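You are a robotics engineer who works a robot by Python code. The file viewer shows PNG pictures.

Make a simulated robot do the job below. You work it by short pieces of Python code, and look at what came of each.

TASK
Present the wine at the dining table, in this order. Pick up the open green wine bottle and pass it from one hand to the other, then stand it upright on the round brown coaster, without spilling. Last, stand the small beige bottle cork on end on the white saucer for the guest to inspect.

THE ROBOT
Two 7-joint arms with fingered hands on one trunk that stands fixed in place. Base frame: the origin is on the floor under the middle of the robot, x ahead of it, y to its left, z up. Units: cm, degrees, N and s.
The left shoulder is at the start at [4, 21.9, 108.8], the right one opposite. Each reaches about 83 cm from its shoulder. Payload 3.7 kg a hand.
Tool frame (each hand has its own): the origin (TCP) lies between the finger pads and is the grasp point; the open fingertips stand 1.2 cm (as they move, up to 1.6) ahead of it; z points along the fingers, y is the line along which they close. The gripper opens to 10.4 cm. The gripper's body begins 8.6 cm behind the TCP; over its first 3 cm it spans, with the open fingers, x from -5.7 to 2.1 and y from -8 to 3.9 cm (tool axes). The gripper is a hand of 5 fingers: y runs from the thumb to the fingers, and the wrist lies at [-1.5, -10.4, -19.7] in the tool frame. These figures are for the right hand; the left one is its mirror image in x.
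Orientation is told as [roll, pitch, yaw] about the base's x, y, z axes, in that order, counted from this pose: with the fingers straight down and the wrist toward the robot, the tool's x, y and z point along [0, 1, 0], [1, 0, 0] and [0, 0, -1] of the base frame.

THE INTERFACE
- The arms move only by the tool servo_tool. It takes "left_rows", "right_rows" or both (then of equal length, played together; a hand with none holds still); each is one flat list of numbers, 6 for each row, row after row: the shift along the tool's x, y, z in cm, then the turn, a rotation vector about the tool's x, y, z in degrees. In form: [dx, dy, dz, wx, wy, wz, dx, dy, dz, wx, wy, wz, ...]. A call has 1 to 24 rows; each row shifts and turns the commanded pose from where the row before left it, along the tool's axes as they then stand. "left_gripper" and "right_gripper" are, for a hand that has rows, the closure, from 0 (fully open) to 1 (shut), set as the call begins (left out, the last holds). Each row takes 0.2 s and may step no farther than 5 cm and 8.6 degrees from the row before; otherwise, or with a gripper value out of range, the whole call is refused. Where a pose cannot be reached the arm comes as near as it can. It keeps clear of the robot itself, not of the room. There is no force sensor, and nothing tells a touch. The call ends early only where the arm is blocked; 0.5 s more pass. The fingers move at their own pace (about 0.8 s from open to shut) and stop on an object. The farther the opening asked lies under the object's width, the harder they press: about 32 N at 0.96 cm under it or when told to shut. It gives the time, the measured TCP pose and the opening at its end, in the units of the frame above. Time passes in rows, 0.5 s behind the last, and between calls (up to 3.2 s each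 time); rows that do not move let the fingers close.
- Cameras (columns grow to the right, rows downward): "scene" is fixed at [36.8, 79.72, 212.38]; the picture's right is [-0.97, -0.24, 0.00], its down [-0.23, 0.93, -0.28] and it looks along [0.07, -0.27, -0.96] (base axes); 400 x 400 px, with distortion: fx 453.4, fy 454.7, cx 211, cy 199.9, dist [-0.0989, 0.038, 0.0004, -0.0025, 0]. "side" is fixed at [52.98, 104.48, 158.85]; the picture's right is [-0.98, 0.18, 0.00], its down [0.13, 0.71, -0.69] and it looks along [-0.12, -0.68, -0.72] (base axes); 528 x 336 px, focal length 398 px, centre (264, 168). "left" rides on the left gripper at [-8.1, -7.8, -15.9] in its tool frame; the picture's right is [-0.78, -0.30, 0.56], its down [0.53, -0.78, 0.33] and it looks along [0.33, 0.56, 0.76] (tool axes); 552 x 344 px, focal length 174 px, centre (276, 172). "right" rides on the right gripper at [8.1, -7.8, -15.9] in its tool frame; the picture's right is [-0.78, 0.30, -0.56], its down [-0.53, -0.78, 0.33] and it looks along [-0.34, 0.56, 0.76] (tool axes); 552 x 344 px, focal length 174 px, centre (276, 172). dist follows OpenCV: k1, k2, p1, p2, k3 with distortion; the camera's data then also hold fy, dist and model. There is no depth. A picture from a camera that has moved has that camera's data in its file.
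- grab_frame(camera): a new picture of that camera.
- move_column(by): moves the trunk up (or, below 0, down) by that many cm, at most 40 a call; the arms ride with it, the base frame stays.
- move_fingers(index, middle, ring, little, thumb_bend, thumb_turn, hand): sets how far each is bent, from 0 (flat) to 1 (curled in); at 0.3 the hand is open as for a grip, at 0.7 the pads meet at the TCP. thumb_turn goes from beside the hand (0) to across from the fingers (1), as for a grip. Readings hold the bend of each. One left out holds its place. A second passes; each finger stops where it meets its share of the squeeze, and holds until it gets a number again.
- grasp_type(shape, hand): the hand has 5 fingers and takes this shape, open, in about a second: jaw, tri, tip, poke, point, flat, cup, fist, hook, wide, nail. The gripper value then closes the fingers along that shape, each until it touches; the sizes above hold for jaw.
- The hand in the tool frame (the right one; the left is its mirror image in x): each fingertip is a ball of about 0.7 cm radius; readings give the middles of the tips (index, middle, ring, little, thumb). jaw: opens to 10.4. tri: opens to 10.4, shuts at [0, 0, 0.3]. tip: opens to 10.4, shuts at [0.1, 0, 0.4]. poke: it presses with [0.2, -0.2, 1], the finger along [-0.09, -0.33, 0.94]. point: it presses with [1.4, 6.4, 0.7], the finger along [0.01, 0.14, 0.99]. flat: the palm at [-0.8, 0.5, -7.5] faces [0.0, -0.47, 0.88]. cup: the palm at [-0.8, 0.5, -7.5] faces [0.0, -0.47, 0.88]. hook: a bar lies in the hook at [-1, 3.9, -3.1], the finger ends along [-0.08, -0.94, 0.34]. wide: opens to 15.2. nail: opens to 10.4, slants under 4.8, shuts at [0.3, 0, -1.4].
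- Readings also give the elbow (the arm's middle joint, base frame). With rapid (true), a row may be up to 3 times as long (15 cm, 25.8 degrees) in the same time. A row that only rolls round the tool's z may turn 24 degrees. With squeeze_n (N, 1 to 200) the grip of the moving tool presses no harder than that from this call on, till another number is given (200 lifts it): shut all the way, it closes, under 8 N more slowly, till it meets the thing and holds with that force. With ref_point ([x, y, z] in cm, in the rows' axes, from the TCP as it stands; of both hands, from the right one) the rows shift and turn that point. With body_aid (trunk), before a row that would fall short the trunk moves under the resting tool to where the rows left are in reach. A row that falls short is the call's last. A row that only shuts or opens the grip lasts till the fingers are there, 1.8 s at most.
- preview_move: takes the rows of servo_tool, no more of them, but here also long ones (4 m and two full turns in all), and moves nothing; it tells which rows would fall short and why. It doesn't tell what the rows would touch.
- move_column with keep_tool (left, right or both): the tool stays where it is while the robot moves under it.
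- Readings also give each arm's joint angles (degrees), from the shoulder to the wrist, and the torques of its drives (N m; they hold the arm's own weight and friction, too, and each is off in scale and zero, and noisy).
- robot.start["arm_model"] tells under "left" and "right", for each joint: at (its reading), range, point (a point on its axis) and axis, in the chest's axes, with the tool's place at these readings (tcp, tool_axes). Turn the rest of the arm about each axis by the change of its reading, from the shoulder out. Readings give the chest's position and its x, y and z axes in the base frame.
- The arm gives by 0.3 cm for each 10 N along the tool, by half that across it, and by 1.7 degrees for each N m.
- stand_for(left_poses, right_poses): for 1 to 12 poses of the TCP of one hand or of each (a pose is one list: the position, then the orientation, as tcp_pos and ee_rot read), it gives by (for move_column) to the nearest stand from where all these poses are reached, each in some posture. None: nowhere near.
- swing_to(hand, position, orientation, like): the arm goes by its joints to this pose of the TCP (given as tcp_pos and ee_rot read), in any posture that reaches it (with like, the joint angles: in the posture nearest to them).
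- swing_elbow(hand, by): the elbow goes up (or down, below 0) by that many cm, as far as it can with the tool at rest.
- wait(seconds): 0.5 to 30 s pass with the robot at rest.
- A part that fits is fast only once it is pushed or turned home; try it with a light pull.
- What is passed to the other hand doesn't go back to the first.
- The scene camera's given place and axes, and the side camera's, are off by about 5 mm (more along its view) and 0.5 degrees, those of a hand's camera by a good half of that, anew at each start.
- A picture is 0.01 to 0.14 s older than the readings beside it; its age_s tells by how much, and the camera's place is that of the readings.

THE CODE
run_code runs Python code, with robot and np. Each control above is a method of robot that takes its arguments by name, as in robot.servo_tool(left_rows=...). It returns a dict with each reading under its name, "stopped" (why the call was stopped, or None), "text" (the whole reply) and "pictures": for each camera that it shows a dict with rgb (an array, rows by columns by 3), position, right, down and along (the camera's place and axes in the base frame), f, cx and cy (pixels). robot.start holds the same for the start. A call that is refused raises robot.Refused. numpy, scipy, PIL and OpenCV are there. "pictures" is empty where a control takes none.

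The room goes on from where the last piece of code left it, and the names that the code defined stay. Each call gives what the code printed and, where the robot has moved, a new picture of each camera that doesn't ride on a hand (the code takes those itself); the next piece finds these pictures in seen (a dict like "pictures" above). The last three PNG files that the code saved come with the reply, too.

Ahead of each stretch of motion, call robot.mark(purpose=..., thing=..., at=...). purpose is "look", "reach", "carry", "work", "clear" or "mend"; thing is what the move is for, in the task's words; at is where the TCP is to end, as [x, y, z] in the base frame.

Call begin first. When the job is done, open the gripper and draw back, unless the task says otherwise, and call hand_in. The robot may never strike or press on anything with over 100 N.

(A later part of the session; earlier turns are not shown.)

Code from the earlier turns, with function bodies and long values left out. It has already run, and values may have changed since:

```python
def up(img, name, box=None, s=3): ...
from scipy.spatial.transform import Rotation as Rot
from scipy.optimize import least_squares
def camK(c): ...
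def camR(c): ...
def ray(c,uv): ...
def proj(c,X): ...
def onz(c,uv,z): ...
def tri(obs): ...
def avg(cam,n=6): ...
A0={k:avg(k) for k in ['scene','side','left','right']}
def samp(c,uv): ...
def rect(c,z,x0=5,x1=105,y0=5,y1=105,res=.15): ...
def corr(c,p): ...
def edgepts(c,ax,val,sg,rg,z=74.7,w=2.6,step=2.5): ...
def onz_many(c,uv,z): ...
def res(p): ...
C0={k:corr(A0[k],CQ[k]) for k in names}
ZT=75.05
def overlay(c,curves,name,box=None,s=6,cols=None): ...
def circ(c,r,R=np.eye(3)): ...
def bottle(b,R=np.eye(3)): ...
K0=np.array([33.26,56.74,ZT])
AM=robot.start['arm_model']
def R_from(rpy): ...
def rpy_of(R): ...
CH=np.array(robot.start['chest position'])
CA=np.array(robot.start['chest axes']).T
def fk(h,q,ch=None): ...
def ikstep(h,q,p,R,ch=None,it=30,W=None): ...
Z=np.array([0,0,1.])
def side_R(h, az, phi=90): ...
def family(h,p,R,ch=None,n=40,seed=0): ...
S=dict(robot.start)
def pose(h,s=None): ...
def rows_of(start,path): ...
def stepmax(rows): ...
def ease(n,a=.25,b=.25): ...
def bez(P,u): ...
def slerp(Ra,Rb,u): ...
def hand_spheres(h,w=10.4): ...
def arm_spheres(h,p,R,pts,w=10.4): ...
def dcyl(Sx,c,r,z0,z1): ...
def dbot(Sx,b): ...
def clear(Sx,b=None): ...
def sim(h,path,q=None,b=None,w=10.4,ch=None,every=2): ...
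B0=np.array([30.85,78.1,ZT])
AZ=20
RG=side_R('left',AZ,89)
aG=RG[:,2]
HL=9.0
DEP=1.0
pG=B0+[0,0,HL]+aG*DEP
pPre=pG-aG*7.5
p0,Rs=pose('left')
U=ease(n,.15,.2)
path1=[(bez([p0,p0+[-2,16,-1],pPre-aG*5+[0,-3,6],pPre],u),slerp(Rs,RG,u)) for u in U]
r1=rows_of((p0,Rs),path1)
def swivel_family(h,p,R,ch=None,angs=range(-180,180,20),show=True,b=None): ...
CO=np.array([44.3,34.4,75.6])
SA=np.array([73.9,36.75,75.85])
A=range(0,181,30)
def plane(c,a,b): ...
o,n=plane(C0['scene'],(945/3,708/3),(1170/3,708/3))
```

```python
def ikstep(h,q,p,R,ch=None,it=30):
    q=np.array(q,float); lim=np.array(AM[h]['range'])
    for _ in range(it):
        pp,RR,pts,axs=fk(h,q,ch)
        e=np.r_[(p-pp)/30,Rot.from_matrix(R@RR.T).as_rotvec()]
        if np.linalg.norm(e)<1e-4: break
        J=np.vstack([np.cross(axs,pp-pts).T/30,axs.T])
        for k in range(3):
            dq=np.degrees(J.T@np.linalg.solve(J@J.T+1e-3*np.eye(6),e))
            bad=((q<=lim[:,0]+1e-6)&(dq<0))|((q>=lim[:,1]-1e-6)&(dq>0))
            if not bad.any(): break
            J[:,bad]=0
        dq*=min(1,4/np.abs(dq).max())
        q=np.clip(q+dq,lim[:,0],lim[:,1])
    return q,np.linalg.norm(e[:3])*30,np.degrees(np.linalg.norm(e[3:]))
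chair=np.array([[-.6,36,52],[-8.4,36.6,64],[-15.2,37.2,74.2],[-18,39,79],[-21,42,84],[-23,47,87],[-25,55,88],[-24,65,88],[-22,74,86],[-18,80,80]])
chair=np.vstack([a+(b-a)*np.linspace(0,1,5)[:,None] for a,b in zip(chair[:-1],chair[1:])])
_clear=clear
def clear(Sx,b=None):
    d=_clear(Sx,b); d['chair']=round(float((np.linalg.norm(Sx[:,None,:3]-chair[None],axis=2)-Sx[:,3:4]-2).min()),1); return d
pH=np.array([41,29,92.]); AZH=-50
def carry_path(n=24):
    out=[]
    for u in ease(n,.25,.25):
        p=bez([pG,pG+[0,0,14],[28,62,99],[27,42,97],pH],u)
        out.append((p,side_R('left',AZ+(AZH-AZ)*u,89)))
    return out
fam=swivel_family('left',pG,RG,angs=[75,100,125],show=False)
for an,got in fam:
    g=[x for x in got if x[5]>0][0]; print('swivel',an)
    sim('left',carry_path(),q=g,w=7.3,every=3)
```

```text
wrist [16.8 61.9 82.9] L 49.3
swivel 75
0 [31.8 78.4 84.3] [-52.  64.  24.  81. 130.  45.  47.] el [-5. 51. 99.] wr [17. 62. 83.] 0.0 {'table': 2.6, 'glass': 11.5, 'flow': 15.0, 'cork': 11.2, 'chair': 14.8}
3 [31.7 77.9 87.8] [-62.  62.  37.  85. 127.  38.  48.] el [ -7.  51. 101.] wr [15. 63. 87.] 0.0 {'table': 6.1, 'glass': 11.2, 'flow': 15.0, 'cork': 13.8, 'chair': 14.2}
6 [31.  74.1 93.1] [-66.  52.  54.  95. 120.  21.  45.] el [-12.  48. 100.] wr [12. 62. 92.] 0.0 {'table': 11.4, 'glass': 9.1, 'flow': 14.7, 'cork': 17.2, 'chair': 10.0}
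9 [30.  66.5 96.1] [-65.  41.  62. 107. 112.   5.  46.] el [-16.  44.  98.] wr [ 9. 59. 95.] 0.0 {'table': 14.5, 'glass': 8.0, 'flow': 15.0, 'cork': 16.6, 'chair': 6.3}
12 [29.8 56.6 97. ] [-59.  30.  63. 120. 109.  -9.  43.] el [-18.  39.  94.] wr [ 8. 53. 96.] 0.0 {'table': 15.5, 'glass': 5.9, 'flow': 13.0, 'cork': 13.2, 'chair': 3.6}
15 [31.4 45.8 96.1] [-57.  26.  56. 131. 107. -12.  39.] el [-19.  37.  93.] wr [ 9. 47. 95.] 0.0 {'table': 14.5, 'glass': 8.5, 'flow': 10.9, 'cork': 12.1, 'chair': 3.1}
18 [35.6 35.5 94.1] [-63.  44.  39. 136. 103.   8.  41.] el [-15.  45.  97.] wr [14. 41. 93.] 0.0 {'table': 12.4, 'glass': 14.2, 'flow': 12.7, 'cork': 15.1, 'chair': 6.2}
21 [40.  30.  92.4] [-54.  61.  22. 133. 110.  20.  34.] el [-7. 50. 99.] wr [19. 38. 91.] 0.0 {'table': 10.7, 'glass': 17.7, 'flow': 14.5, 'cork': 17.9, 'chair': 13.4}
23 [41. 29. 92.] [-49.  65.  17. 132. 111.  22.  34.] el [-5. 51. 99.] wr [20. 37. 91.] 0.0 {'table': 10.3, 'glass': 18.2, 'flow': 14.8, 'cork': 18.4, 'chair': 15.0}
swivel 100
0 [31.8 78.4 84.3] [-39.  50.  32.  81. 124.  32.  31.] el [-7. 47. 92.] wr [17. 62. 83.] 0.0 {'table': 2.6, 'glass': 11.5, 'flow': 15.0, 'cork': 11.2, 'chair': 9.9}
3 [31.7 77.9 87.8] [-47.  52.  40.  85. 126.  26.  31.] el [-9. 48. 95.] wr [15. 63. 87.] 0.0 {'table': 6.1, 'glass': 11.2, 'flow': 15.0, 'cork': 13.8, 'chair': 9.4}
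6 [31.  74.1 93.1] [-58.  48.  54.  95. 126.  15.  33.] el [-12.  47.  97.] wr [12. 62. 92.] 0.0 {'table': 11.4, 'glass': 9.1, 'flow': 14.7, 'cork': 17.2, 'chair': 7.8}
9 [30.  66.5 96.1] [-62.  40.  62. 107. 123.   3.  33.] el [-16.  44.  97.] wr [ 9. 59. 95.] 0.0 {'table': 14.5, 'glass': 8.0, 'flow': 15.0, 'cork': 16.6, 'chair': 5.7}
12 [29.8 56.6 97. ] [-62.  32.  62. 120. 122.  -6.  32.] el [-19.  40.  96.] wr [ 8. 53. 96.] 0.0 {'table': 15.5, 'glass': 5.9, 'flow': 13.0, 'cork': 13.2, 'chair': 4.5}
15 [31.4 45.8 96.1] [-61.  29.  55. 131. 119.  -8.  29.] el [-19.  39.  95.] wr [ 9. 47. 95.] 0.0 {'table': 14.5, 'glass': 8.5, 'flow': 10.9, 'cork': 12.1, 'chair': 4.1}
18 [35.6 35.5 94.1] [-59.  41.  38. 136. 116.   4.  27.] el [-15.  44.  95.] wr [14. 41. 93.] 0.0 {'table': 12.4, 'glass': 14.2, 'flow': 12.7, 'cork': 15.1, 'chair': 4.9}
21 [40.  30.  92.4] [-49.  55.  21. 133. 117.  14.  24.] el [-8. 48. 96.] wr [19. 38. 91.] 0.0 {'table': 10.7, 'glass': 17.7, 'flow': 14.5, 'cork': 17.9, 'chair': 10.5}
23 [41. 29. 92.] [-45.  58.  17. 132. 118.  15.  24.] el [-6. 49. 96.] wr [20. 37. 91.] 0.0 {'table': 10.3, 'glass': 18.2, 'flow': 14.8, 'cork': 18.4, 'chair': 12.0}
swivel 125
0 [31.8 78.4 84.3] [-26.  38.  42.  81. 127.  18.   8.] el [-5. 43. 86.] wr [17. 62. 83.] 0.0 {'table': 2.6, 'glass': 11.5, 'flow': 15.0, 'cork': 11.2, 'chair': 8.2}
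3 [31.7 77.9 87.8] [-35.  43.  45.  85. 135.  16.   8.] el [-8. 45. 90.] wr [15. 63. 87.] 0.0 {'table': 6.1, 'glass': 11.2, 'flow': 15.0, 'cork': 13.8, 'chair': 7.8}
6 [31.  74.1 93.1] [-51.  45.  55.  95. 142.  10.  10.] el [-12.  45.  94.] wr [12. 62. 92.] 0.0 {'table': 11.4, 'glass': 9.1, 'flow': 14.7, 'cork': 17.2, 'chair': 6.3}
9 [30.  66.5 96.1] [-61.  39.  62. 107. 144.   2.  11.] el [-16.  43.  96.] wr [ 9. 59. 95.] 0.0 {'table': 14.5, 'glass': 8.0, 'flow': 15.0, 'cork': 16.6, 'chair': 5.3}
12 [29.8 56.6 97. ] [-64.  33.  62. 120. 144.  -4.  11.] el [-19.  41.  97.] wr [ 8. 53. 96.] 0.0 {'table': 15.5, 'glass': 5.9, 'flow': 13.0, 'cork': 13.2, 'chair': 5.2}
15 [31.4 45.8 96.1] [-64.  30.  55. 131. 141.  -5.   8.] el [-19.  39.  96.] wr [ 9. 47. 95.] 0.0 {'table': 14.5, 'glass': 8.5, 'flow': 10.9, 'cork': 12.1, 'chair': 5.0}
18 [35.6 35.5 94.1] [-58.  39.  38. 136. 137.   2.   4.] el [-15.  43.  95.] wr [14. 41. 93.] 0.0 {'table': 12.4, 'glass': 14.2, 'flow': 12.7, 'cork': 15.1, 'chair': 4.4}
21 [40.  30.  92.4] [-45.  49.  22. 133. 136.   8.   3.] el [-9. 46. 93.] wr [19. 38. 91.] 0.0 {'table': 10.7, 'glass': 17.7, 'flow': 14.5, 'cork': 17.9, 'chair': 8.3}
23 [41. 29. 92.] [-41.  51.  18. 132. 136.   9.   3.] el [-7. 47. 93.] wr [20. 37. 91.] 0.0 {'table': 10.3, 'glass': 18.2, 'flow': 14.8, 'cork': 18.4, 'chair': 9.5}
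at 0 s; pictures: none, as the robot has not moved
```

```python
pH=np.array([42.5,31,92.]); AZH=-65
def carry_path(n=24):
    out=[]
    for u in ease(n,.25,.25):
        p=bez([pG,pG+[0,0,22],[30,64,106],[30,42,102],pH],u)
        v=np.clip((u-.04)/.66,0,1); v=v*(2-v)*.5+.5*v*v*(3-2*v)
        out.append((p,side_R('left',AZ+(AZH-AZ)*v,89)))
    return out
print(stepmax(rows_of((pG,RG),carry_path())))
g=[x for x in fam[1][1] if x[5]>0][0]
qh=sim('left',carry_path(),q=g,w=7.3,every=2)
print('swing')
pS=pPre+np.array([-1.,-.5,3.5])
f2=swivel_family('left',pS,RG,angs=[100],show=True); qS=[x for x in f2[0][1] if x[5]>0][0]
q0=np.array(S['left_joint angles'])
for u in np.linspace(0,1,13):
    q=q0+(qS-q0)*u; p,R,pts,_=fk('left',q); print(p.round(1),rpy_of(R).round(0),pts[3].round(0),clear(arm_spheres('left',p,R,pts),B0))
```

```text
(np.float64(3.97), np.float64(9.5))
0 [31.8 78.4 84.5] [-39.  51.  32.  81. 125.  32.  30.] el [-7. 47. 93.] wr [17. 62. 83.] 0.0 {'table': 2.8, 'glass': 11.5, 'flow': 14.9, 'cork': 11.1, 'chair': 10.0}
2 [31.8 78.3 87.5] [-45.  53.  37.  86. 133.  33.  25.] el [-8. 48. 95.] wr [17. 62. 86.] 0.0 {'table': 5.8, 'glass': 11.4, 'flow': 14.9, 'cork': 12.1, 'chair': 10.0}
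4 [31.7 77.3 92.6] [-54.  52.  51.  89. 132.  18.  28.] el [-10.  48.  97.] wr [14. 64. 91.] 0.0 {'table': 10.9, 'glass': 10.8, 'flow': 15.0, 'cork': 17.4, 'chair': 9.2}
6 [31.4 74.5 97.8] [-49.  47.  65.  87. 126. -14.  27.] el [-11.  47.  95.] wr [10. 67. 97.] 0.0 {'table': 16.2, 'glass': 10.8, 'flow': 15.2, 'cork': 21.4, 'chair': 7.7}
8 [ 31.2  69.9 101.1] [-45.  49.  72.  82. 133. -40.  20.] el [-9. 47. 95.] wr [  9.  70. 100.] 0.0 {'table': 19.5, 'glass': 11.7, 'flow': 14.4, 'cork': 22.6, 'chair': 8.8}
10 [ 31.2  64.2 102.6] [-44.  52.  72.  79. 138. -57.  17.] el [-8. 48. 95.] wr [ 10.  71. 101.] 0.0 {'table': 20.4, 'glass': 8.4, 'flow': 10.9, 'cork': 20.9, 'chair': 10.1}
12 [ 31.6  57.5 102.6] [-43.  52.  69.  84. 142. -64.  16.] el [-8. 48. 95.] wr [ 12.  69. 101.] 0.0 {'table': 19.8, 'glass': 5.6, 'flow': 9.2, 'cork': 18.4, 'chair': 10.3}
14 [ 32.7  50.4 101.4] [-42.  49.  64.  96. 142. -61.  17.] el [-8. 47. 94.] wr [ 15.  64. 100.] 0.0 {'table': 18.3, 'glass': 4.5, 'flow': 7.5, 'cork': 16.2, 'chair': 8.9}
16 [34.6 43.3 99.2] [-43.  45.  57. 109. 138. -49.  18.] el [-10.  45.  92.] wr [17. 57. 98.] 0.0 {'table': 16.2, 'glass': 6.7, 'flow': 7.5, 'cork': 14.4, 'chair': 7.1}
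18 [37.6 36.9 96.2] [-40.  45.  44. 117. 133. -36.  17.] el [-9. 45. 91.] wr [20. 50. 95.] 0.0 {'table': 13.6, 'glass': 10.1, 'flow': 9.2, 'cork': 13.9, 'chair': 7.4}
20 [40.5 33.  93.6] [-34.  46.  31. 118. 129. -28.  16.] el [-7. 46. 90.] wr [23. 46. 92.] 0.0 {'table': 11.5, 'glass': 12.4, 'flow': 10.6, 'cork': 13.3, 'chair': 9.1}
22 [42.3 31.2 92.2] [-30.  47.  24. 117. 127. -24.  15.] el [-5. 46. 90.] wr [24. 45. 91.] 0.0 {'table': 10.3, 'glass': 13.5, 'flow': 11.1, 'cork': 12.5, 'chair': 10.4}
23 [42.5 31.  92. ] [-29.  47.  23. 117. 127. -23.  15.] el [-5. 46. 89.] wr [25. 44. 91.] 0.0 {'table': 10.1, 'glass': 13.6, 'flow': 11.2, 'cork': 12.4, 'chair': 10.6}
swing
100 el [-15.  43.  93.] [[-54, 38, 48, 97, 128, 28, 24], [126, 142, -132, 97, -52, -28, -156], [126, 142, -132, 97, 128, 28, 24]] {'table': 6.2, 'glass': 16.2, 'flow': 22.0, 'cork': 17.7, 'chair': 4.0}
wrist [ 8.8 58.9 86.5] L 43.3
[ 29.8  35.1 107. ] [ 0. -0.  0.] [ -6.  50. 120.] {'table': 28.6, 'glass': 23.0, 'flow': 16.2, 'cork': 31.9, 'bottle': 36.7, 'chair': 28.5}
[ 33.8  31.  107.2] [-9. -4. -7.] [ -2.  51. 119.] {'table': 28.6, 'glass': 26.0, 'flow': 17.5, 'cork': 35.5, 'bottle': 37.0, 'chair': 29.3}
[ 37.2  27.3 107.8] [-19.  -9. -10.] [  1.  52. 117.] {'table': 28.6, 'glass': 29.4, 'flow': 19.9, 'cork': 37.7, 'bottle': 33.7, 'chair': 29.6}
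[ 40.1  24.8 108.7] [-31. -15. -10.] [  4.  53. 114.] {'table': 28.6, 'glass': 29.9, 'flow': 20.2, 'cork': 38.0, 'bottle': 30.7, 'chair': 29.4}
[ 43.   23.9 109.9] [-43. -20.  -6.] [  6.  54. 111.] {'table': 28.6, 'glass': 26.5, 'flow': 18.7, 'cork': 34.2, 'bottle': 28.3, 'chair': 28.7}
[ 45.8  25.1 110.7] [-57. -23.   3.] [  6.  54. 107.] {'table': 26.6, 'glass': 22.6, 'flow': 15.8, 'cork': 30.4, 'bottle': 26.5, 'chair': 27.3}
[ 48.4  28.5 110.6] [-71. -23.  15.] [  6.  53. 103.] {'table': 23.2, 'glass': 18.1, 'flow': 11.5, 'cork': 26.5, 'bottle': 25.2, 'chair': 25.3}
[ 50.3  34.2 109.2] [-83. -20.  29.] [ 4. 52. 99.] {'table': 20.3, 'glass': 13.3, 'flow': 5.7, 'cork': 22.6, 'bottle': 23.3, 'chair': 22.4}
[ 50.8  41.7 106.2] [-91. -15.  43.] [ 1. 51. 96.] {'table': 17.8, 'glass': 9.4, 'flow': -1.0, 'cork': 17.8, 'bottle': 20.2, 'chair': 18.9}
[ 48.9  50.4 101.7] [-95.  -8.  59.] [-2. 50. 94.] {'table': 15.2, 'glass': 1.9, 'flow': -3.9, 'cork': 13.1, 'bottle': 17.1, 'chair': 15.0}
[43.9 59.5 96.4] [-96.  -3.  75.] [-6. 48. 93.] {'table': 11.9, 'glass': 0.4, 'flow': -0.5, 'cork': 10.0, 'bottle': 10.0, 'chair': 10.8}
[35.5 68.2 91.3] [-93.   1.  92.] [-10.  45.  93.] {'table': 8.3, 'glass': 1.3, 'flow': 8.7, 'cork': 10.8, 'bottle': -0.8, 'chair': 6.6}
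[23.7 75.4 87.7] [-89.  -0. 110.] [-15.  43.  93.] {'table': 6.2, 'glass': 13.7, 'flow': 20.0, 'cork': 15.4, 'bottle': 4.7, 'chair': 4.0}
at 0 s; pictures: none, as the robot has not moved
```

```python
def linj(h,q0,q1,b=None,n=7):
    for u in np.linspace(0,1,n):
        q=q0+(q1-q0)*u; p,R,pts,_=fk(h,q); print(p.round(1),rpy_of(R).round(0),pts[3].round(0),clear(arm_spheres(h,p,R,pts),b))
AZ=30; RG=side_R('left',AZ,89); aG=RG[:,2]; pG=B0+[0,0,HL]+aG*DEP; pPre=pG-aG*7.5
pM=np.array([29,48,103.]); RM=slerp(Rs,RG,.4); print(rpy_of(RM))
f3=swivel_family('left',pM,RM,angs=[60,80,100,120])
for an,got in f3[1:3]:
    qM=min(got,key=lambda x:np.abs(x-q0).sum()); print('---',an,qM.round(0)); linj('left',q0,qM,B0,5)
    n=16; U=ease(n,.15,.25)
    path2=[(bez([pM,pM+[-2,8,-3],pPre-aG*4+[0,-2,5],pPre],u),slerp(RM,RG,u)) for u in U]
    sim('left',path2,q=qM,b=B0)
```

```text
[-33.07 -25.3   45.82]
80 el [-20.  42. 116.] [[74, 145, -76, 142, 55, -20, 83], [74, 145, -76, 142, -125, 20, -97]] {'table': 25.8, 'glass': 13.9, 'flow': 13.6, 'cork': 22.9, 'chair': 21.9}
100 el [-19.  43. 106.] [[96, 142, -81, 142, 67, -37, 63], [96, 142, -81, 142, -113, 37, -117]] {'table': 25.8, 'glass': 13.9, 'flow': 13.6, 'cork': 22.9, 'chair': 13.1}
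120 el [-16.  44.  97.] [[120, 140, -87, 142, 70, -55, 53], [120, 140, -87, 142, -110, 55, -127], [-60, 40, 93, 142, 70, -55, 53]] {'table': 25.8, 'glass': 13.9, 'flow': 13.6, 'cork': 22.9, 'chair': 6.0}
wrist [  9.2  44.8 112.7] L 23.8
--- 80 [ 74. 145. -76. 142.  55. -20.  83.]
[ 29.8  35.1 107. ] [ 0. -0.  0.] [ -6.  50. 120.] {'table': 28.6, 'glass': 23.0, 'flow': 16.2, 'cork': 31.9, 'bottle': 36.7, 'chair': 28.5}
[ 31.9  40.  106.2] [ -3. -10.  15.] [-10.  48. 120.] {'table': 28.6, 'glass': 18.2, 'flow': 11.6, 'cork': 29.1, 'bottle': 30.7, 'chair': 27.4}
[ 32.1  44.4 105.6] [-10. -18.  27.] [-13.  46. 120.] {'table': 27.6, 'glass': 15.4, 'flow': 9.5, 'cork': 27.3, 'bottle': 25.2, 'chair': 25.9}
[ 31.   47.3 104.6] [-20. -23.  38.] [-17.  44. 118.] {'table': 26.1, 'glass': 13.8, 'flow': 9.7, 'cork': 25.3, 'bottle': 21.4, 'chair': 24.1}
[ 29.  48. 103.] [-33. -25.  46.] [-20.  42. 116.] {'table': 24.4, 'glass': 12.9, 'flow': 11.4, 'cork': 23.9, 'bottle': 19.9, 'chair': 21.9}
0 [ 28.9  48.4 102.8] [ 76. 145. -77. 142.  53. -21.  84.] el [-20.  42. 115.] wr [  9.  45. 112.] 0.0 {'table': 24.2, 'glass': 12.8, 'flow': 11.4, 'cork': 23.7, 'bottle': 19.5, 'chair': 21.0}
2 [ 28.   51.8 101.3] [ 91. 146. -90. 140.  43. -23.  88.] el [-21.  41. 108.] wr [  8.  46. 109.] 0.0 {'table': 22.6, 'glass': 11.7, 'flow': 12.7, 'cork': 21.2, 'bottle': 16.0, 'chair': 15.0}
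4 [26.7 56.5 98.6] [  89.  147. -102.  135.   -6.  -18.  138.] el [-22.  41. 109.] wr [  6.  49. 104.] 0.0 {'table': 20.0, 'glass': 11.2, 'flow': 15.7, 'cork': 17.7, 'bottle': 11.3, 'chair': 15.1}
6 [25.4 61.5 95.4] [  99.  147. -114.  127.  -28.  -21.  159.] el [-21.  41. 104.] wr [ 6. 51. 98.] 0.0 {'table': 17.1, 'glass': 12.5, 'flow': 18.7, 'cork': 14.4, 'bottle': 7.2, 'chair': 10.6}
8 [24.4 66.3 91.9] [ 111.  147. -123.  118.  -40.  -25.  172.] el [-20.  41.  98.] wr [ 6. 53. 93.] 0.0 {'table': 13.0, 'glass': 11.8, 'flow': 19.4, 'cork': 12.3, 'bottle': 4.5, 'chair': 6.4}
10 [24.1 70.5 88.5] [ 125.  147. -128.  109.  -39.  -28.  172.] el [-16.  41.  93.] wr [ 9. 55. 89.] 0.7 {'table': 8.1, 'glass': 11.7, 'flow': 19.0, 'cork': 11.8, 'bottle': 3.6, 'chair': 3.1}
12 [24.5 73.5 85.6] [ 137.  147. -132.  102.  -37.  -33.  172.] el [-13.  40.  89.] wr [12. 56. 87.] 1.3 {'table': 4.1, 'glass': 11.8, 'flow': 18.4, 'cork': 12.4, 'bottle': 4.0, 'chair': 2.8}
14 [25.1 74.7 84.3] [ 143.  147. -134.   99.  -36.  -36.  172.] el [-10.  40.  87.] wr [14. 57. 86.] 1.6 {'table': 2.6, 'glass': 11.7, 'flow': 17.8, 'cork': 12.6, 'bottle': 4.0, 'chair': 3.7}
15 [25.2 74.9 84.2] [ 144.  147. -135.   99.  -36.  -37.  172.] el [-10.  40.  87.] wr [14. 57. 86.] 1.6 {'table': 2.5, 'glass': 11.6, 'flow': 17.7, 'cork': 12.5, 'bottle': 3.9, 'chair': 3.8}
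--- 100 [ 96. 142. -81. 142.  67. -37.  63.]
[ 29.8  35.1 107. ] [ 0. -0.  0.] [ -6.  50. 120.] {'table': 28.6, 'glass': 23.0, 'flow': 16.2, 'cork': 31.9, 'bottle': 36.7, 'chair': 28.5}
[ 30.5  39.9 106.7] [-2. -9. 13.] [-10.  48. 119.] {'table': 28.6, 'glass': 19.1, 'flow': 12.9, 'cork': 29.6, 'bottle': 30.9, 'chair': 26.0}
[ 30.2  44.1 106.1] [ -9. -17.  24.] [-14.  47. 116.] {'table': 28.3, 'glass': 16.5, 'flow': 11.4, 'cork': 27.8, 'bottle': 25.6, 'chair': 22.4}
[ 29.4  47.  104.8] [-19. -22.  36.] [-17.  45. 112.] {'table': 26.5, 'glass': 14.6, 'flow': 11.2, 'cork': 26.0, 'bottle': 21.7, 'chair': 18.0}
[ 29.  48. 103.] [-33. -25.  46.] [-19.  43. 106.] {'table': 24.4, 'glass': 12.9, 'flow': 11.4, 'cork': 23.9, 'bottle': 19.9, 'chair': 13.1}
0 [ 28.9  48.4 102.8] [ 97. 142. -82. 142.  66. -37.  64.] el [-20.  43. 106.] wr [  9.  45. 112.] 0.0 {'table': 24.2, 'glass': 12.8, 'flow': 11.4, 'cork': 23.7, 'bottle': 19.5, 'chair': 12.7}
2 [ 28.   51.8 101.3] [105. 147. -92. 140.  56. -33.  70.] el [-20.  41. 102.] wr [  8.  46. 109.] 0.0 {'table': 22.6, 'glass': 11.7, 'flow': 12.7, 'cork': 21.2, 'bottle': 16.0, 'chair': 9.2}
4 [26.7 56.5 98.6] [  89.  147. -102.  135.   -6.  -18.  138.] el [-22.  41. 109.] wr [  6.  49. 104.] 0.0 {'table': 20.0, 'glass': 11.2, 'flow': 15.7, 'cork': 17.7, 'bottle': 11.3, 'chair': 15.1}
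6 [25.4 61.5 95.4] [  99.  147. -114.  127.  -28.  -21.  159.] el [-21.  41. 104.] wr [ 6. 51. 98.] 0.0 {'table': 17.1, 'glass': 12.5, 'flow': 18.7, 'cork': 14.4, 'bottle': 7.2, 'chair': 10.6}
8 [24.4 66.3 91.9] [ 111.  147. -123.  118.  -40.  -25.  172.] el [-20.  41.  98.] wr [ 6. 53. 93.] 0.0 {'table': 13.0, 'glass': 11.8, 'flow': 19.4, 'cork': 12.3, 'bottle': 4.5, 'chair': 6.4}
10 [24.1 70.5 88.5] [ 125.  147. -128.  109.  -39.  -28.  172.] el [-16.  41.  93.] wr [ 9. 55. 89.] 0.7 {'table': 8.1, 'glass': 11.7, 'flow': 19.0, 'cork': 11.8, 'bottle': 3.6, 'chair': 3.1}
12 [24.5 73.5 85.6] [ 137.  147. -132.  102.  -37.  -33.  172.] el [-13.  40.  89.] wr [12. 56. 87.] 1.3 {'table': 4.1, 'glass': 11.8, 'flow': 18.4, 'cork': 12.4, 'bottle': 4.0, 'chair': 2.8}
14 [25.1 74.7 84.3] [ 143.  147. -134.   99.  -36.  -36.  172.] el [-10.  40.  87.] wr [14. 57. 86.] 1.6 {'table': 2.6, 'glass': 11.7, 'flow': 17.8, 'cork': 12.6, 'bottle': 4.0, 'chair': 3.7}
15 [25.2 74.9 84.2] [ 144.  147. -135.   99.  -36.  -37.  172.] el [-10.  40.  87.] wr [14. 57. 86.] 1.6 {'table': 2.5, 'glass': 11.6, 'flow': 17.7, 'cork': 12.5, 'bottle': 3.9, 'chair': 3.8}
at 0 s; pictures: none, as the robot has not moved
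```

```python
import time
_M={h:(np.array(AM[h]['point']),np.array(AM[h]['axis'])/np.linalg.norm(AM[h]['axis'],axis=1)[:,None],np.array(AM[h]['at']),np.array(AM[h]['tcp']),(lambda u,s,v:u@v)(*np.linalg.svd(np.array(AM[h]['tool_axes']).T))) for h in AM}
_K={h:[np.array([[0,-a[2],a[1]],[a[2],0,-a[0]],[-a[1],a[0],0]]) for a in _M[h][1]] for h in AM}
_K2={h:[k@k for k in _K[h]] for h in AM}; I3=np.eye(3)
def fk(h,q,ch=None):
    P,Ax,at,tcp,T=_M[h]; R=CA; t=CH if ch is None else ch; pts=np.empty((7,3));axs=np.empty((7,3))
    d=np.radians(np.asarray(q)-at); s=np.sin(d);c=1-np.cos(d)
    for i in range(7):
        pts[i]=R@P[i]+t; axs[i]=R@Ax[i]; R=R@(I3+s[i]*_K[h][i]+c[i]*_K2[h][i]); t=pts[i]-R@P[i]
    return R@tcp+t,R@T,pts,axs
def path_az(p0,az0,ph0,ctrl,az1,ph1,n,h='left',ka=0,kp=0,a=.15,b=.25):
    out=[]
    for u in ease(n,a,b):
        out.append((bez([p0]+ctrl,u),side_R(h,az0+(az1-az0)*(u+ka*u*(1-u)),ph0+(ph1-ph0)*(u+kp*u*(1-u)))))
    return out
def score(h,path,q,b,w=10.4,skip=()):
    lim=np.array(AM[h]['range']); cl={};mj=99;dq=0
    for p,R in path:
        q2,ep,er=ikstep(h,q,p,R,it=12); dq=max(dq,np.abs(q2-q).max()); q=q2
        pts=fk(h,q)[2]; d=clear(arm_spheres(h,p,R,pts,w),b)
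        for k,v in d.items(): cl[k]=min(cl.get(k,99),v)
        mj=min(mj,(q-lim[:,0]).min(),(lim[:,1]-q).min())
    return cl,mj,dq,q,pts[3]
rs=np.random.RandomState(1); best=[]; t0=time.time()
while time.time()-t0<45:
    az=rs.choice([25,32,40]); R_=side_R('left',az,89); a_=R_[:,2]; pre=B0+[0,0,HL]-a_*6
    c1=p0+[rs.uniform(-4,14),rs.uniform(0,25),rs.uniform(-18,8)]; c2=pre+[rs.uniform(-6,8),rs.uniform(-18,0),rs.uniform(0,20)]
    ka,kp=rs.uniform(-1,1,2)
    pa=path_az(p0,-90,0,[c1,c2,pre],az,89,24,ka=ka,kp=kp)
    cl,mj,dq,q,el=score('left',pa,q0,B0)
    sc=min(cl['glass']/6,cl['flow']/6,cl['cork']/4,cl['bottle']/2.5,cl['chair']/10,mj/8,cl['table']/2)
    best.append((sc,az,c1.round(1),c2.round(1),round(ka,2),round(kp,2),cl,round(mj),round(dq),q.round(0),el.round(0),stepmax(rows_of((p0,Rs),pa))))
best.sort(key=lambda x:-x[0]); print(len(best))
for b_ in best[:10]: print(b_)
```

```text
233
(np.float64(0.6081366531086587), np.int64(25), array([ 32.2,  38.9, 109.2]), array([24.6, 58.7, 98.6]), np.float64(-0.3), np.float64(-0.02), {'table': 2.4, 'glass': 8.5, 'flow': 10.8, 'cork': 12.0, 'bottle': 1.8, 'chair': 19.9}, 5, 18, array([  79.,  103., -139.,   93.,  145.,   71.,   65.]), array([ -2.,  53., 108.]), (np.float64(3.36), np.float64(8.52)))
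(np.float64(0.4446054735140663), np.int64(25), array([ 29.7,  40.3, 106.5]), array([ 21.6,  66.8, 103.9]), np.float64(-0.71), np.float64(-0.9), {'table': 2.4, 'glass': 10.5, 'flow': 11.8, 'cork': 13.2, 'bottle': 1.3, 'chair': 18.0}, 4, 24, array([  87.,  106., -143.,   93.,  143.,   69.,   62.]), array([ -3.,  53., 107.]), (np.float64(3.08), np.float64(11.31)))
(np.float64(0.40777298314865007), np.int64(32), array([30.5, 47. , 98.2]), array([23.1, 57.3, 94.8]), np.float64(-0.74), np.float64(0.12), {'table': 2.4, 'glass': 6.4, 'flow': 10.3, 'cork': 10.8, 'bottle': 2.2, 'chair': 4.3}, 3, 11, array([ 137.,  140., -144.,   97.,  133.,   47.,   15.]), array([-11.,  43.,  90.]), (np.float64(2.71), np.float64(10.24)))
(np.float64(0.3814153172350103), np.int64(25), array([ 29.1,  57.5, 104. ]), array([23.7, 57.6, 88.7]), np.float64(-0.71), np.float64(-0.59), {'table': 2.4, 'glass': 6.0, 'flow': 9.9, 'cork': 10.7, 'bottle': 1.5, 'chair': 6.5}, 3, 11, array([ 127.,  134., -144.,   93.,  128.,   43.,   31.]), array([-12.,  46.,  95.]), (np.float64(2.86), np.float64(10.75)))
(0.27999999999999997, np.int64(32), array([31.4, 59.9, 95.8]), array([ 27.2,  62.6, 102.4]), np.float64(-0.27), np.float64(-0.13), {'table': 2.4, 'glass': 6.1, 'flow': 8.4, 'cork': 12.2, 'bottle': 0.7, 'chair': 21.3}, 7, 16, array([  63.,   98., -125.,   97.,  157.,   80.,   63.]), array([  1.,  54., 109.]), (np.float64(3.34), np.float64(8.95)))
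(np.float64(0.2210612318085161), np.int64(25), array([ 36.6,  52.5, 101.6]), array([20.6, 61.8, 93.4]), np.float64(-0.6), np.float64(-0.95), {'table': 2.4, 'glass': 5.2, 'flow': 7.4, 'cork': 12.2, 'bottle': 1.7, 'chair': 18.5}, 2, 16, array([  91.,  107., -145.,   93.,  142.,   68.,   60.]), array([ -4.,  53., 107.]), (np.float64(2.56), np.float64(11.09)))
(np.float64(0.2190559817448552), np.int64(25), array([26.4, 54.3, 99.8]), array([21.9, 70.2, 96.1]), np.float64(-0.45), np.float64(-0.88), {'table': 2.4, 'glass': 8.3, 'flow': 11.2, 'cork': 13.2, 'bottle': 0.9, 'chair': 18.3}, 2, 17, array([  91.,  107., -145.,   93.,  142.,   68.,   60.]), array([ -4.,  53., 107.]), (np.float64(3.02), np.float64(10.52)))
(np.float64(0.18354067689611142), np.int64(25), array([ 37.8,  46.1, 108.8]), array([26.9, 58.3, 86.9]), np.float64(-0.61), np.float64(-0.33), {'table': 2.4, 'glass': 2.9, 'flow': 6.5, 'cork': 9.3, 'bottle': 0.6, 'chair': 7.8}, 1, 10, array([ 123.,  131., -146.,   93.,  129.,   47.,   35.]), array([-12.,  47.,  97.]), (np.float64(2.88), np.float64(10.0)))
(np.float64(0.10785427729332753), np.int64(40), array([ 41.6,  35.6, 101.8]), array([21.3, 70.4, 85.4]), np.float64(-0.29), np.float64(0.88), {'table': 2.4, 'glass': 3.3, 'flow': 7.4, 'cork': 9.6, 'bottle': 1.9, 'chair': 3.1}, 1, 10, array([ 145.,  143., -146.,   98.,  134.,   56.,    6.]), array([-9., 42., 87.]), (np.float64(3.38), np.float64(9.25)))
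(np.float64(0.09527380574423105), np.int64(25), array([ 30.8,  50. , 114. ]), array([ 27.3,  57.9, 100.2]), np.float64(-0.53), np.float64(0.61), {'table': 2.4, 'glass': 8.6, 'flow': 10.1, 'cork': 12.1, 'bottle': 0.9, 'chair': 2.9}, 1, 8, array([ 140.,  146., -136.,   93.,  128.,   30.,   13.]), array([-11.,  41.,  88.]), (np.float64(3.24), np.float64(8.48)))
at 0 s; pictures: none, as the robot has not moved
```

```python
def nullwalk(h,q,p,R,ztarget,ch=None,show=True):
    q=np.array(q,float); lim=np.array(AM[h]['range']); prev=None
    for i in range(400):
        pp,RR,pts,axs=fk(h,q,ch); J=np.vstack([np.cross(axs,pp-pts).T/30,axs.T]); nv=np.linalg.svd(J)[2][-1]
        dz=fk(h,q+nv*.1,ch)[2][3][2]-pts[3][2]; sg=np.sign(ztarget-pts[3][2])
        nv=nv*np.sign(dz)*sg
        if prev is not None and nv@prev<0: break
        prev=nv
        if show and i%12==0: print(q.round(0),pts[3].round(1))
        if abs(ztarget-pts[3][2])<.4: break
        q2=q+nv*1.5
        if (q2<lim[:,0]).any() or (q2>lim[:,1]).any(): print('limit'); break
        q=ikstep(h,q2,p,R,ch)[0]
    if show: print('end',q.round(0),fk(h,q,ch)[2][3].round(1))
    return q
pp0,RR0=fk('left',q0)[:2]
qE=nullwalk('left',q0,pp0,RR0,95)
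AZ=28; RG=side_R('left',AZ,89); aG=RG[:,2]; pG=B0+[0,0,HL]+aG*DEP; pPre=pG-aG*7.5
for zt in (108,100,95):
    qE=nullwalk('left',q0,pp0,RR0,zt,show=False); print('elbow',zt,qE.round(0))
    pa=path_az(p0,-90,0,[p0+[2,8,-2],pPre+[-2,-12,10],pPre],AZ,89,24)
    sim('left',pa,q=qE,b=B0,every=3)
```

```text
[ 48. 120. -16. 134. 110. -68.  32.] [ -6.1  49.7 120.3]
[ 56. 109. -17. 133. 105. -79.  36.] [ -3.2  52.  115.9]
[ 67. 101. -23. 133. 102. -88.  38.] [ -0.3  53.2 112.5]
[ 80.  97. -34. 133. 100. -93.  39.] [  1.3  53.5 110.8]
[ 93.  96. -46. 133.  99. -95.  40.] [  2.2  53.6 110. ]
[106.  95. -58. 133.  99. -97.  40.] [  2.8  53.7 109.4]
[119.  94. -70. 133.  99. -98.  40.] [  3.3  53.7 109. ]
[132.  94. -83. 133.  98. -99.  40.] [  3.7  53.7 108.7]
[ 145.   94.  -95.  133.   98. -100.   40.] [  4.   53.7 108.4]
[ 158.   94. -107.  133.   98. -101.   40.] [  4.4  53.7 108.1]
limit
end [ 170.   95. -119.  134.   97. -102.   41.] [  4.8  53.7 107.7]
elbow 108 [ 145.   94.  -95.  133.   98. -100.   40.]
0 [ 29.8  35.5 106.8] [ 145.   95.  -95.  133.   98. -100.   40.] el [  4.  54. 108.] wr [ 19.  37. 126.] 0.0 {'table': 28.0, 'glass': 22.5, 'flow': 15.8, 'cork': 31.5, 'bottle': 29.9, 'chair': 26.3}
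3 [ 30.1  38.5 105.8] [ 144.  102.  -95.  131.   94. -100.   46.] el [  1.  53. 105.] wr [ 19.  41. 125.] 0.0 {'table': 25.7, 'glass': 18.5, 'flow': 13.1, 'cork': 28.1, 'bottle': 30.8, 'chair': 23.0}
6 [ 29.5  44.  103.5] [144. 116. -95. 129.  87. -97.  52.] el [-3. 51. 99.] wr [ 16.  47. 121.] 0.0 {'table': 22.2, 'glass': 12.9, 'flow': 11.2, 'cork': 22.8, 'bottle': 23.2, 'chair': 16.3}
9 [ 28.2  50.5 100.2] [146. 132. -95. 128.  78. -90.  55.] el [-7. 47. 92.] wr [ 11.  51. 115.] 0.0 {'table': 19.6, 'glass': 8.9, 'flow': 11.5, 'cork': 18.2, 'bottle': 15.3, 'chair': 9.6}
12 [26.6 57.4 96.3] [149. 147. -98. 125.  67. -77.  57.] el [-9. 41. 87.] wr [  8.  54. 107.] 0.0 {'table': 17.8, 'glass': 8.6, 'flow': 15.4, 'cork': 15.8, 'bottle': 9.8, 'chair': 4.7}
15 [25.3 64.4 92. ] [ 112.  147. -111.  119.   42.  -24.  105.] el [-19.  41.  98.] wr [ 6. 55. 99.] 0.0 {'table': 12.9, 'glass': 11.8, 'flow': 19.0, 'cork': 13.4, 'bottle': 4.6, 'chair': 6.5}
18 [24.8 70.9 87.4] [ 125.  147. -127.  108.  -21.  -25.  165.] el [-16.  41.  93.] wr [ 9. 56. 90.] 0.0 {'table': 7.7, 'glass': 11.2, 'flow': 18.4, 'cork': 11.7, 'bottle': 2.7, 'chair': 3.0}
21 [25.  74.4 84.7] [ 140.  147. -133.   99.  -34.  -32.  172.] el [-12.  40.  88.] wr [13. 57. 86.] 1.3 {'table': 3.5, 'glass': 11.7, 'flow': 18.0, 'cork': 12.7, 'bottle': 3.7, 'chair': 3.2}
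23 [25.1 75.  84.2] [ 143.  147. -133.   98.  -35.  -33.  172.] el [-10.  40.  87.] wr [13. 57. 86.] 1.6 {'table': 2.5, 'glass': 11.9, 'flow': 18.0, 'cork': 12.8, 'bottle': 3.9, 'chair': 3.7}
limit
elbow 100 [ 170.   95. -119.  134.   97. -102.   41.]
0 [ 29.8  35.5 106.8] [ 170.   96. -119.  133.   97. -103.   41.] el [  5.  54. 107.] wr [ 19.  37. 126.] 0.0 {'table': 27.1, 'glass': 22.5, 'flow': 15.8, 'cork': 31.5, 'bottle': 29.0, 'chair': 26.6}
3 [ 30.1  38.5 105.8] [ 170.  104. -117.  131.   92. -106.   47.] el [  4.  53. 103.] wr [ 19.  41. 125.] 0.0 {'table': 23.3, 'glass': 18.5, 'flow': 13.1, 'cork': 28.1, 'bottle': 28.7, 'chair': 23.8}
6 [ 29.5  44.  103.5] [ 169.  119. -111.  129.   82. -110.   51.] el [ 2. 51. 95.] wr [ 16.  47. 121.] 0.0 {'table': 17.0, 'glass': 12.9, 'flow': 11.2, 'cork': 22.8, 'bottle': 23.2, 'chair': 19.0}
9 [ 28.2  50.5 100.2] [ 169.  135. -103.  128.   70. -107.   50.] el [ 0. 46. 88.] wr [ 11.  51. 115.] 0.0 {'table': 12.0, 'glass': 8.9, 'flow': 11.5, 'cork': 18.2, 'bottle': 15.3, 'chair': 14.1}
12 [26.6 57.4 96.3] [170. 147. -98. 123.  59. -96.  50.] el [-0. 41. 83.] wr [  8.  54. 108.] 0.8 {'table': 9.2, 'glass': 8.6, 'flow': 15.4, 'cork': 15.8, 'bottle': 9.8, 'chair': 11.0}
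15 [25.3 64.4 92. ] [170. 147. -99. 110.  51. -80.  55.] el [-0. 41. 83.] wr [  8.  60. 105.] 5.0 {'table': 9.2, 'glass': 11.8, 'flow': 19.0, 'cork': 13.4, 'bottle': 4.6, 'chair': 11.0}
18 [24.8 70.9 87.4] [ 125.  147. -127.  108.  -21.  -25.  165.] el [-16.  41.  93.] wr [ 9. 56. 90.] 0.0 {'table': 7.7, 'glass': 11.2, 'flow': 18.4, 'cork': 11.7, 'bottle': 2.7, 'chair': 3.0}
21 [25.  74.4 84.7] [ 140.  147. -133.   99.  -34.  -32.  172.] el [-12.  40.  88.] wr [13. 57. 86.] 1.3 {'table': 3.5, 'glass': 11.7, 'flow': 18.0, 'cork': 12.7, 'bottle': 3.7, 'chair': 3.2}
23 [25.1 75.  84.2] [ 143.  147. -133.   98.  -35.  -33.  172.] el [-10.  40.  87.] wr [13. 57. 86.] 1.6 {'table': 2.5, 'glass': 11.9, 'flow': 18.0, 'cork': 12.8, 'bottle': 3.9, 'chair': 3.7}
limit
elbow 95 [ 170.   95. -119.  134.   97. -102.   41.]
0 [ 29.8  35.5 106.8] [ 170.   96. -119.  133.   97. -103.   41.] el [  5.  54. 107.] wr [ 19.  37. 126.] 0.0 {'table': 27.1, 'glass': 22.5, 'flow': 15.8, 'cork': 31.5, 'bottle': 29.0, 'chair': 26.6}
3 [ 30.1  38.5 105.8] [ 170.  104. -117.  131.   92. -106.   47.] el [  4.  53. 103.] wr [ 19.  41. 125.] 0.0 {'table': 23.3, 'glass': 18.5, 'flow': 13.1, 'cork': 28.1, 'bottle': 28.7, 'chair': 23.8}
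6 [ 29.5  44.  103.5] [ 169.  119. -111.  129.   82. -110.   51.] el [ 2. 51. 95.] wr [ 16.  47. 121.] 0.0 {'table': 17.0, 'glass': 12.9, 'flow': 11.2, 'cork': 22.8, 'bottle': 23.2, 'chair': 19.0}
9 [ 28.2  50.5 100.2] [ 169.  135. -103.  128.   70. -107.   50.] el [ 0. 46. 88.] wr [ 11.  51. 115.] 0.0 {'table': 12.0, 'glass': 8.9, 'flow': 11.5, 'cork': 18.2, 'bottle': 15.3, 'chair': 14.1}
12 [26.6 57.4 96.3] [170. 147. -98. 123.  59. -96.  50.] el [-0. 41. 83.] wr [  8.  54. 108.] 0.8 {'table': 9.2, 'glass': 8.6, 'flow': 15.4, 'cork': 15.8, 'bottle': 9.8, 'chair': 11.0}
15 [25.3 64.4 92. ] [170. 147. -99. 110.  51. -80.  55.] el [-0. 41. 83.] wr [  8.  60. 105.] 5.0 {'table': 9.2, 'glass': 11.8, 'flow': 19.0, 'cork': 13.4, 'bottle': 4.6, 'chair': 11.0}
18 [24.8 70.9 87.4] [ 125.  147. -127.  108.  -21.  -25.  165.] el [-16.  41.  93.] wr [ 9. 56. 90.] 0.0 {'table': 7.7, 'glass': 11.2, 'flow': 18.4, 'cork': 11.7, 'bottle': 2.7, 'chair': 3.0}
21 [25.  74.4 84.7] [ 140.  147. -133.   99.  -34.  -32.  172.] el [-12.  40.  88.] wr [13. 57. 86.] 1.3 {'table': 3.5, 'glass': 11.7, 'flow': 18.0, 'cork': 12.7, 'bottle': 3.7, 'chair': 3.2}
23 [25.1 75.  84.2] [ 143.  147. -133.   98.  -35.  -33.  172.] el [-10.  40.  87.] wr [13. 57. 86.] 1.6 {'table': 2.5, 'glass': 11.9, 'flow': 18.0, 'cork': 12.8, 'bottle': 3.9, 'chair': 3.7}
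at 0 s; pictures: none, as the robot has not moved
```

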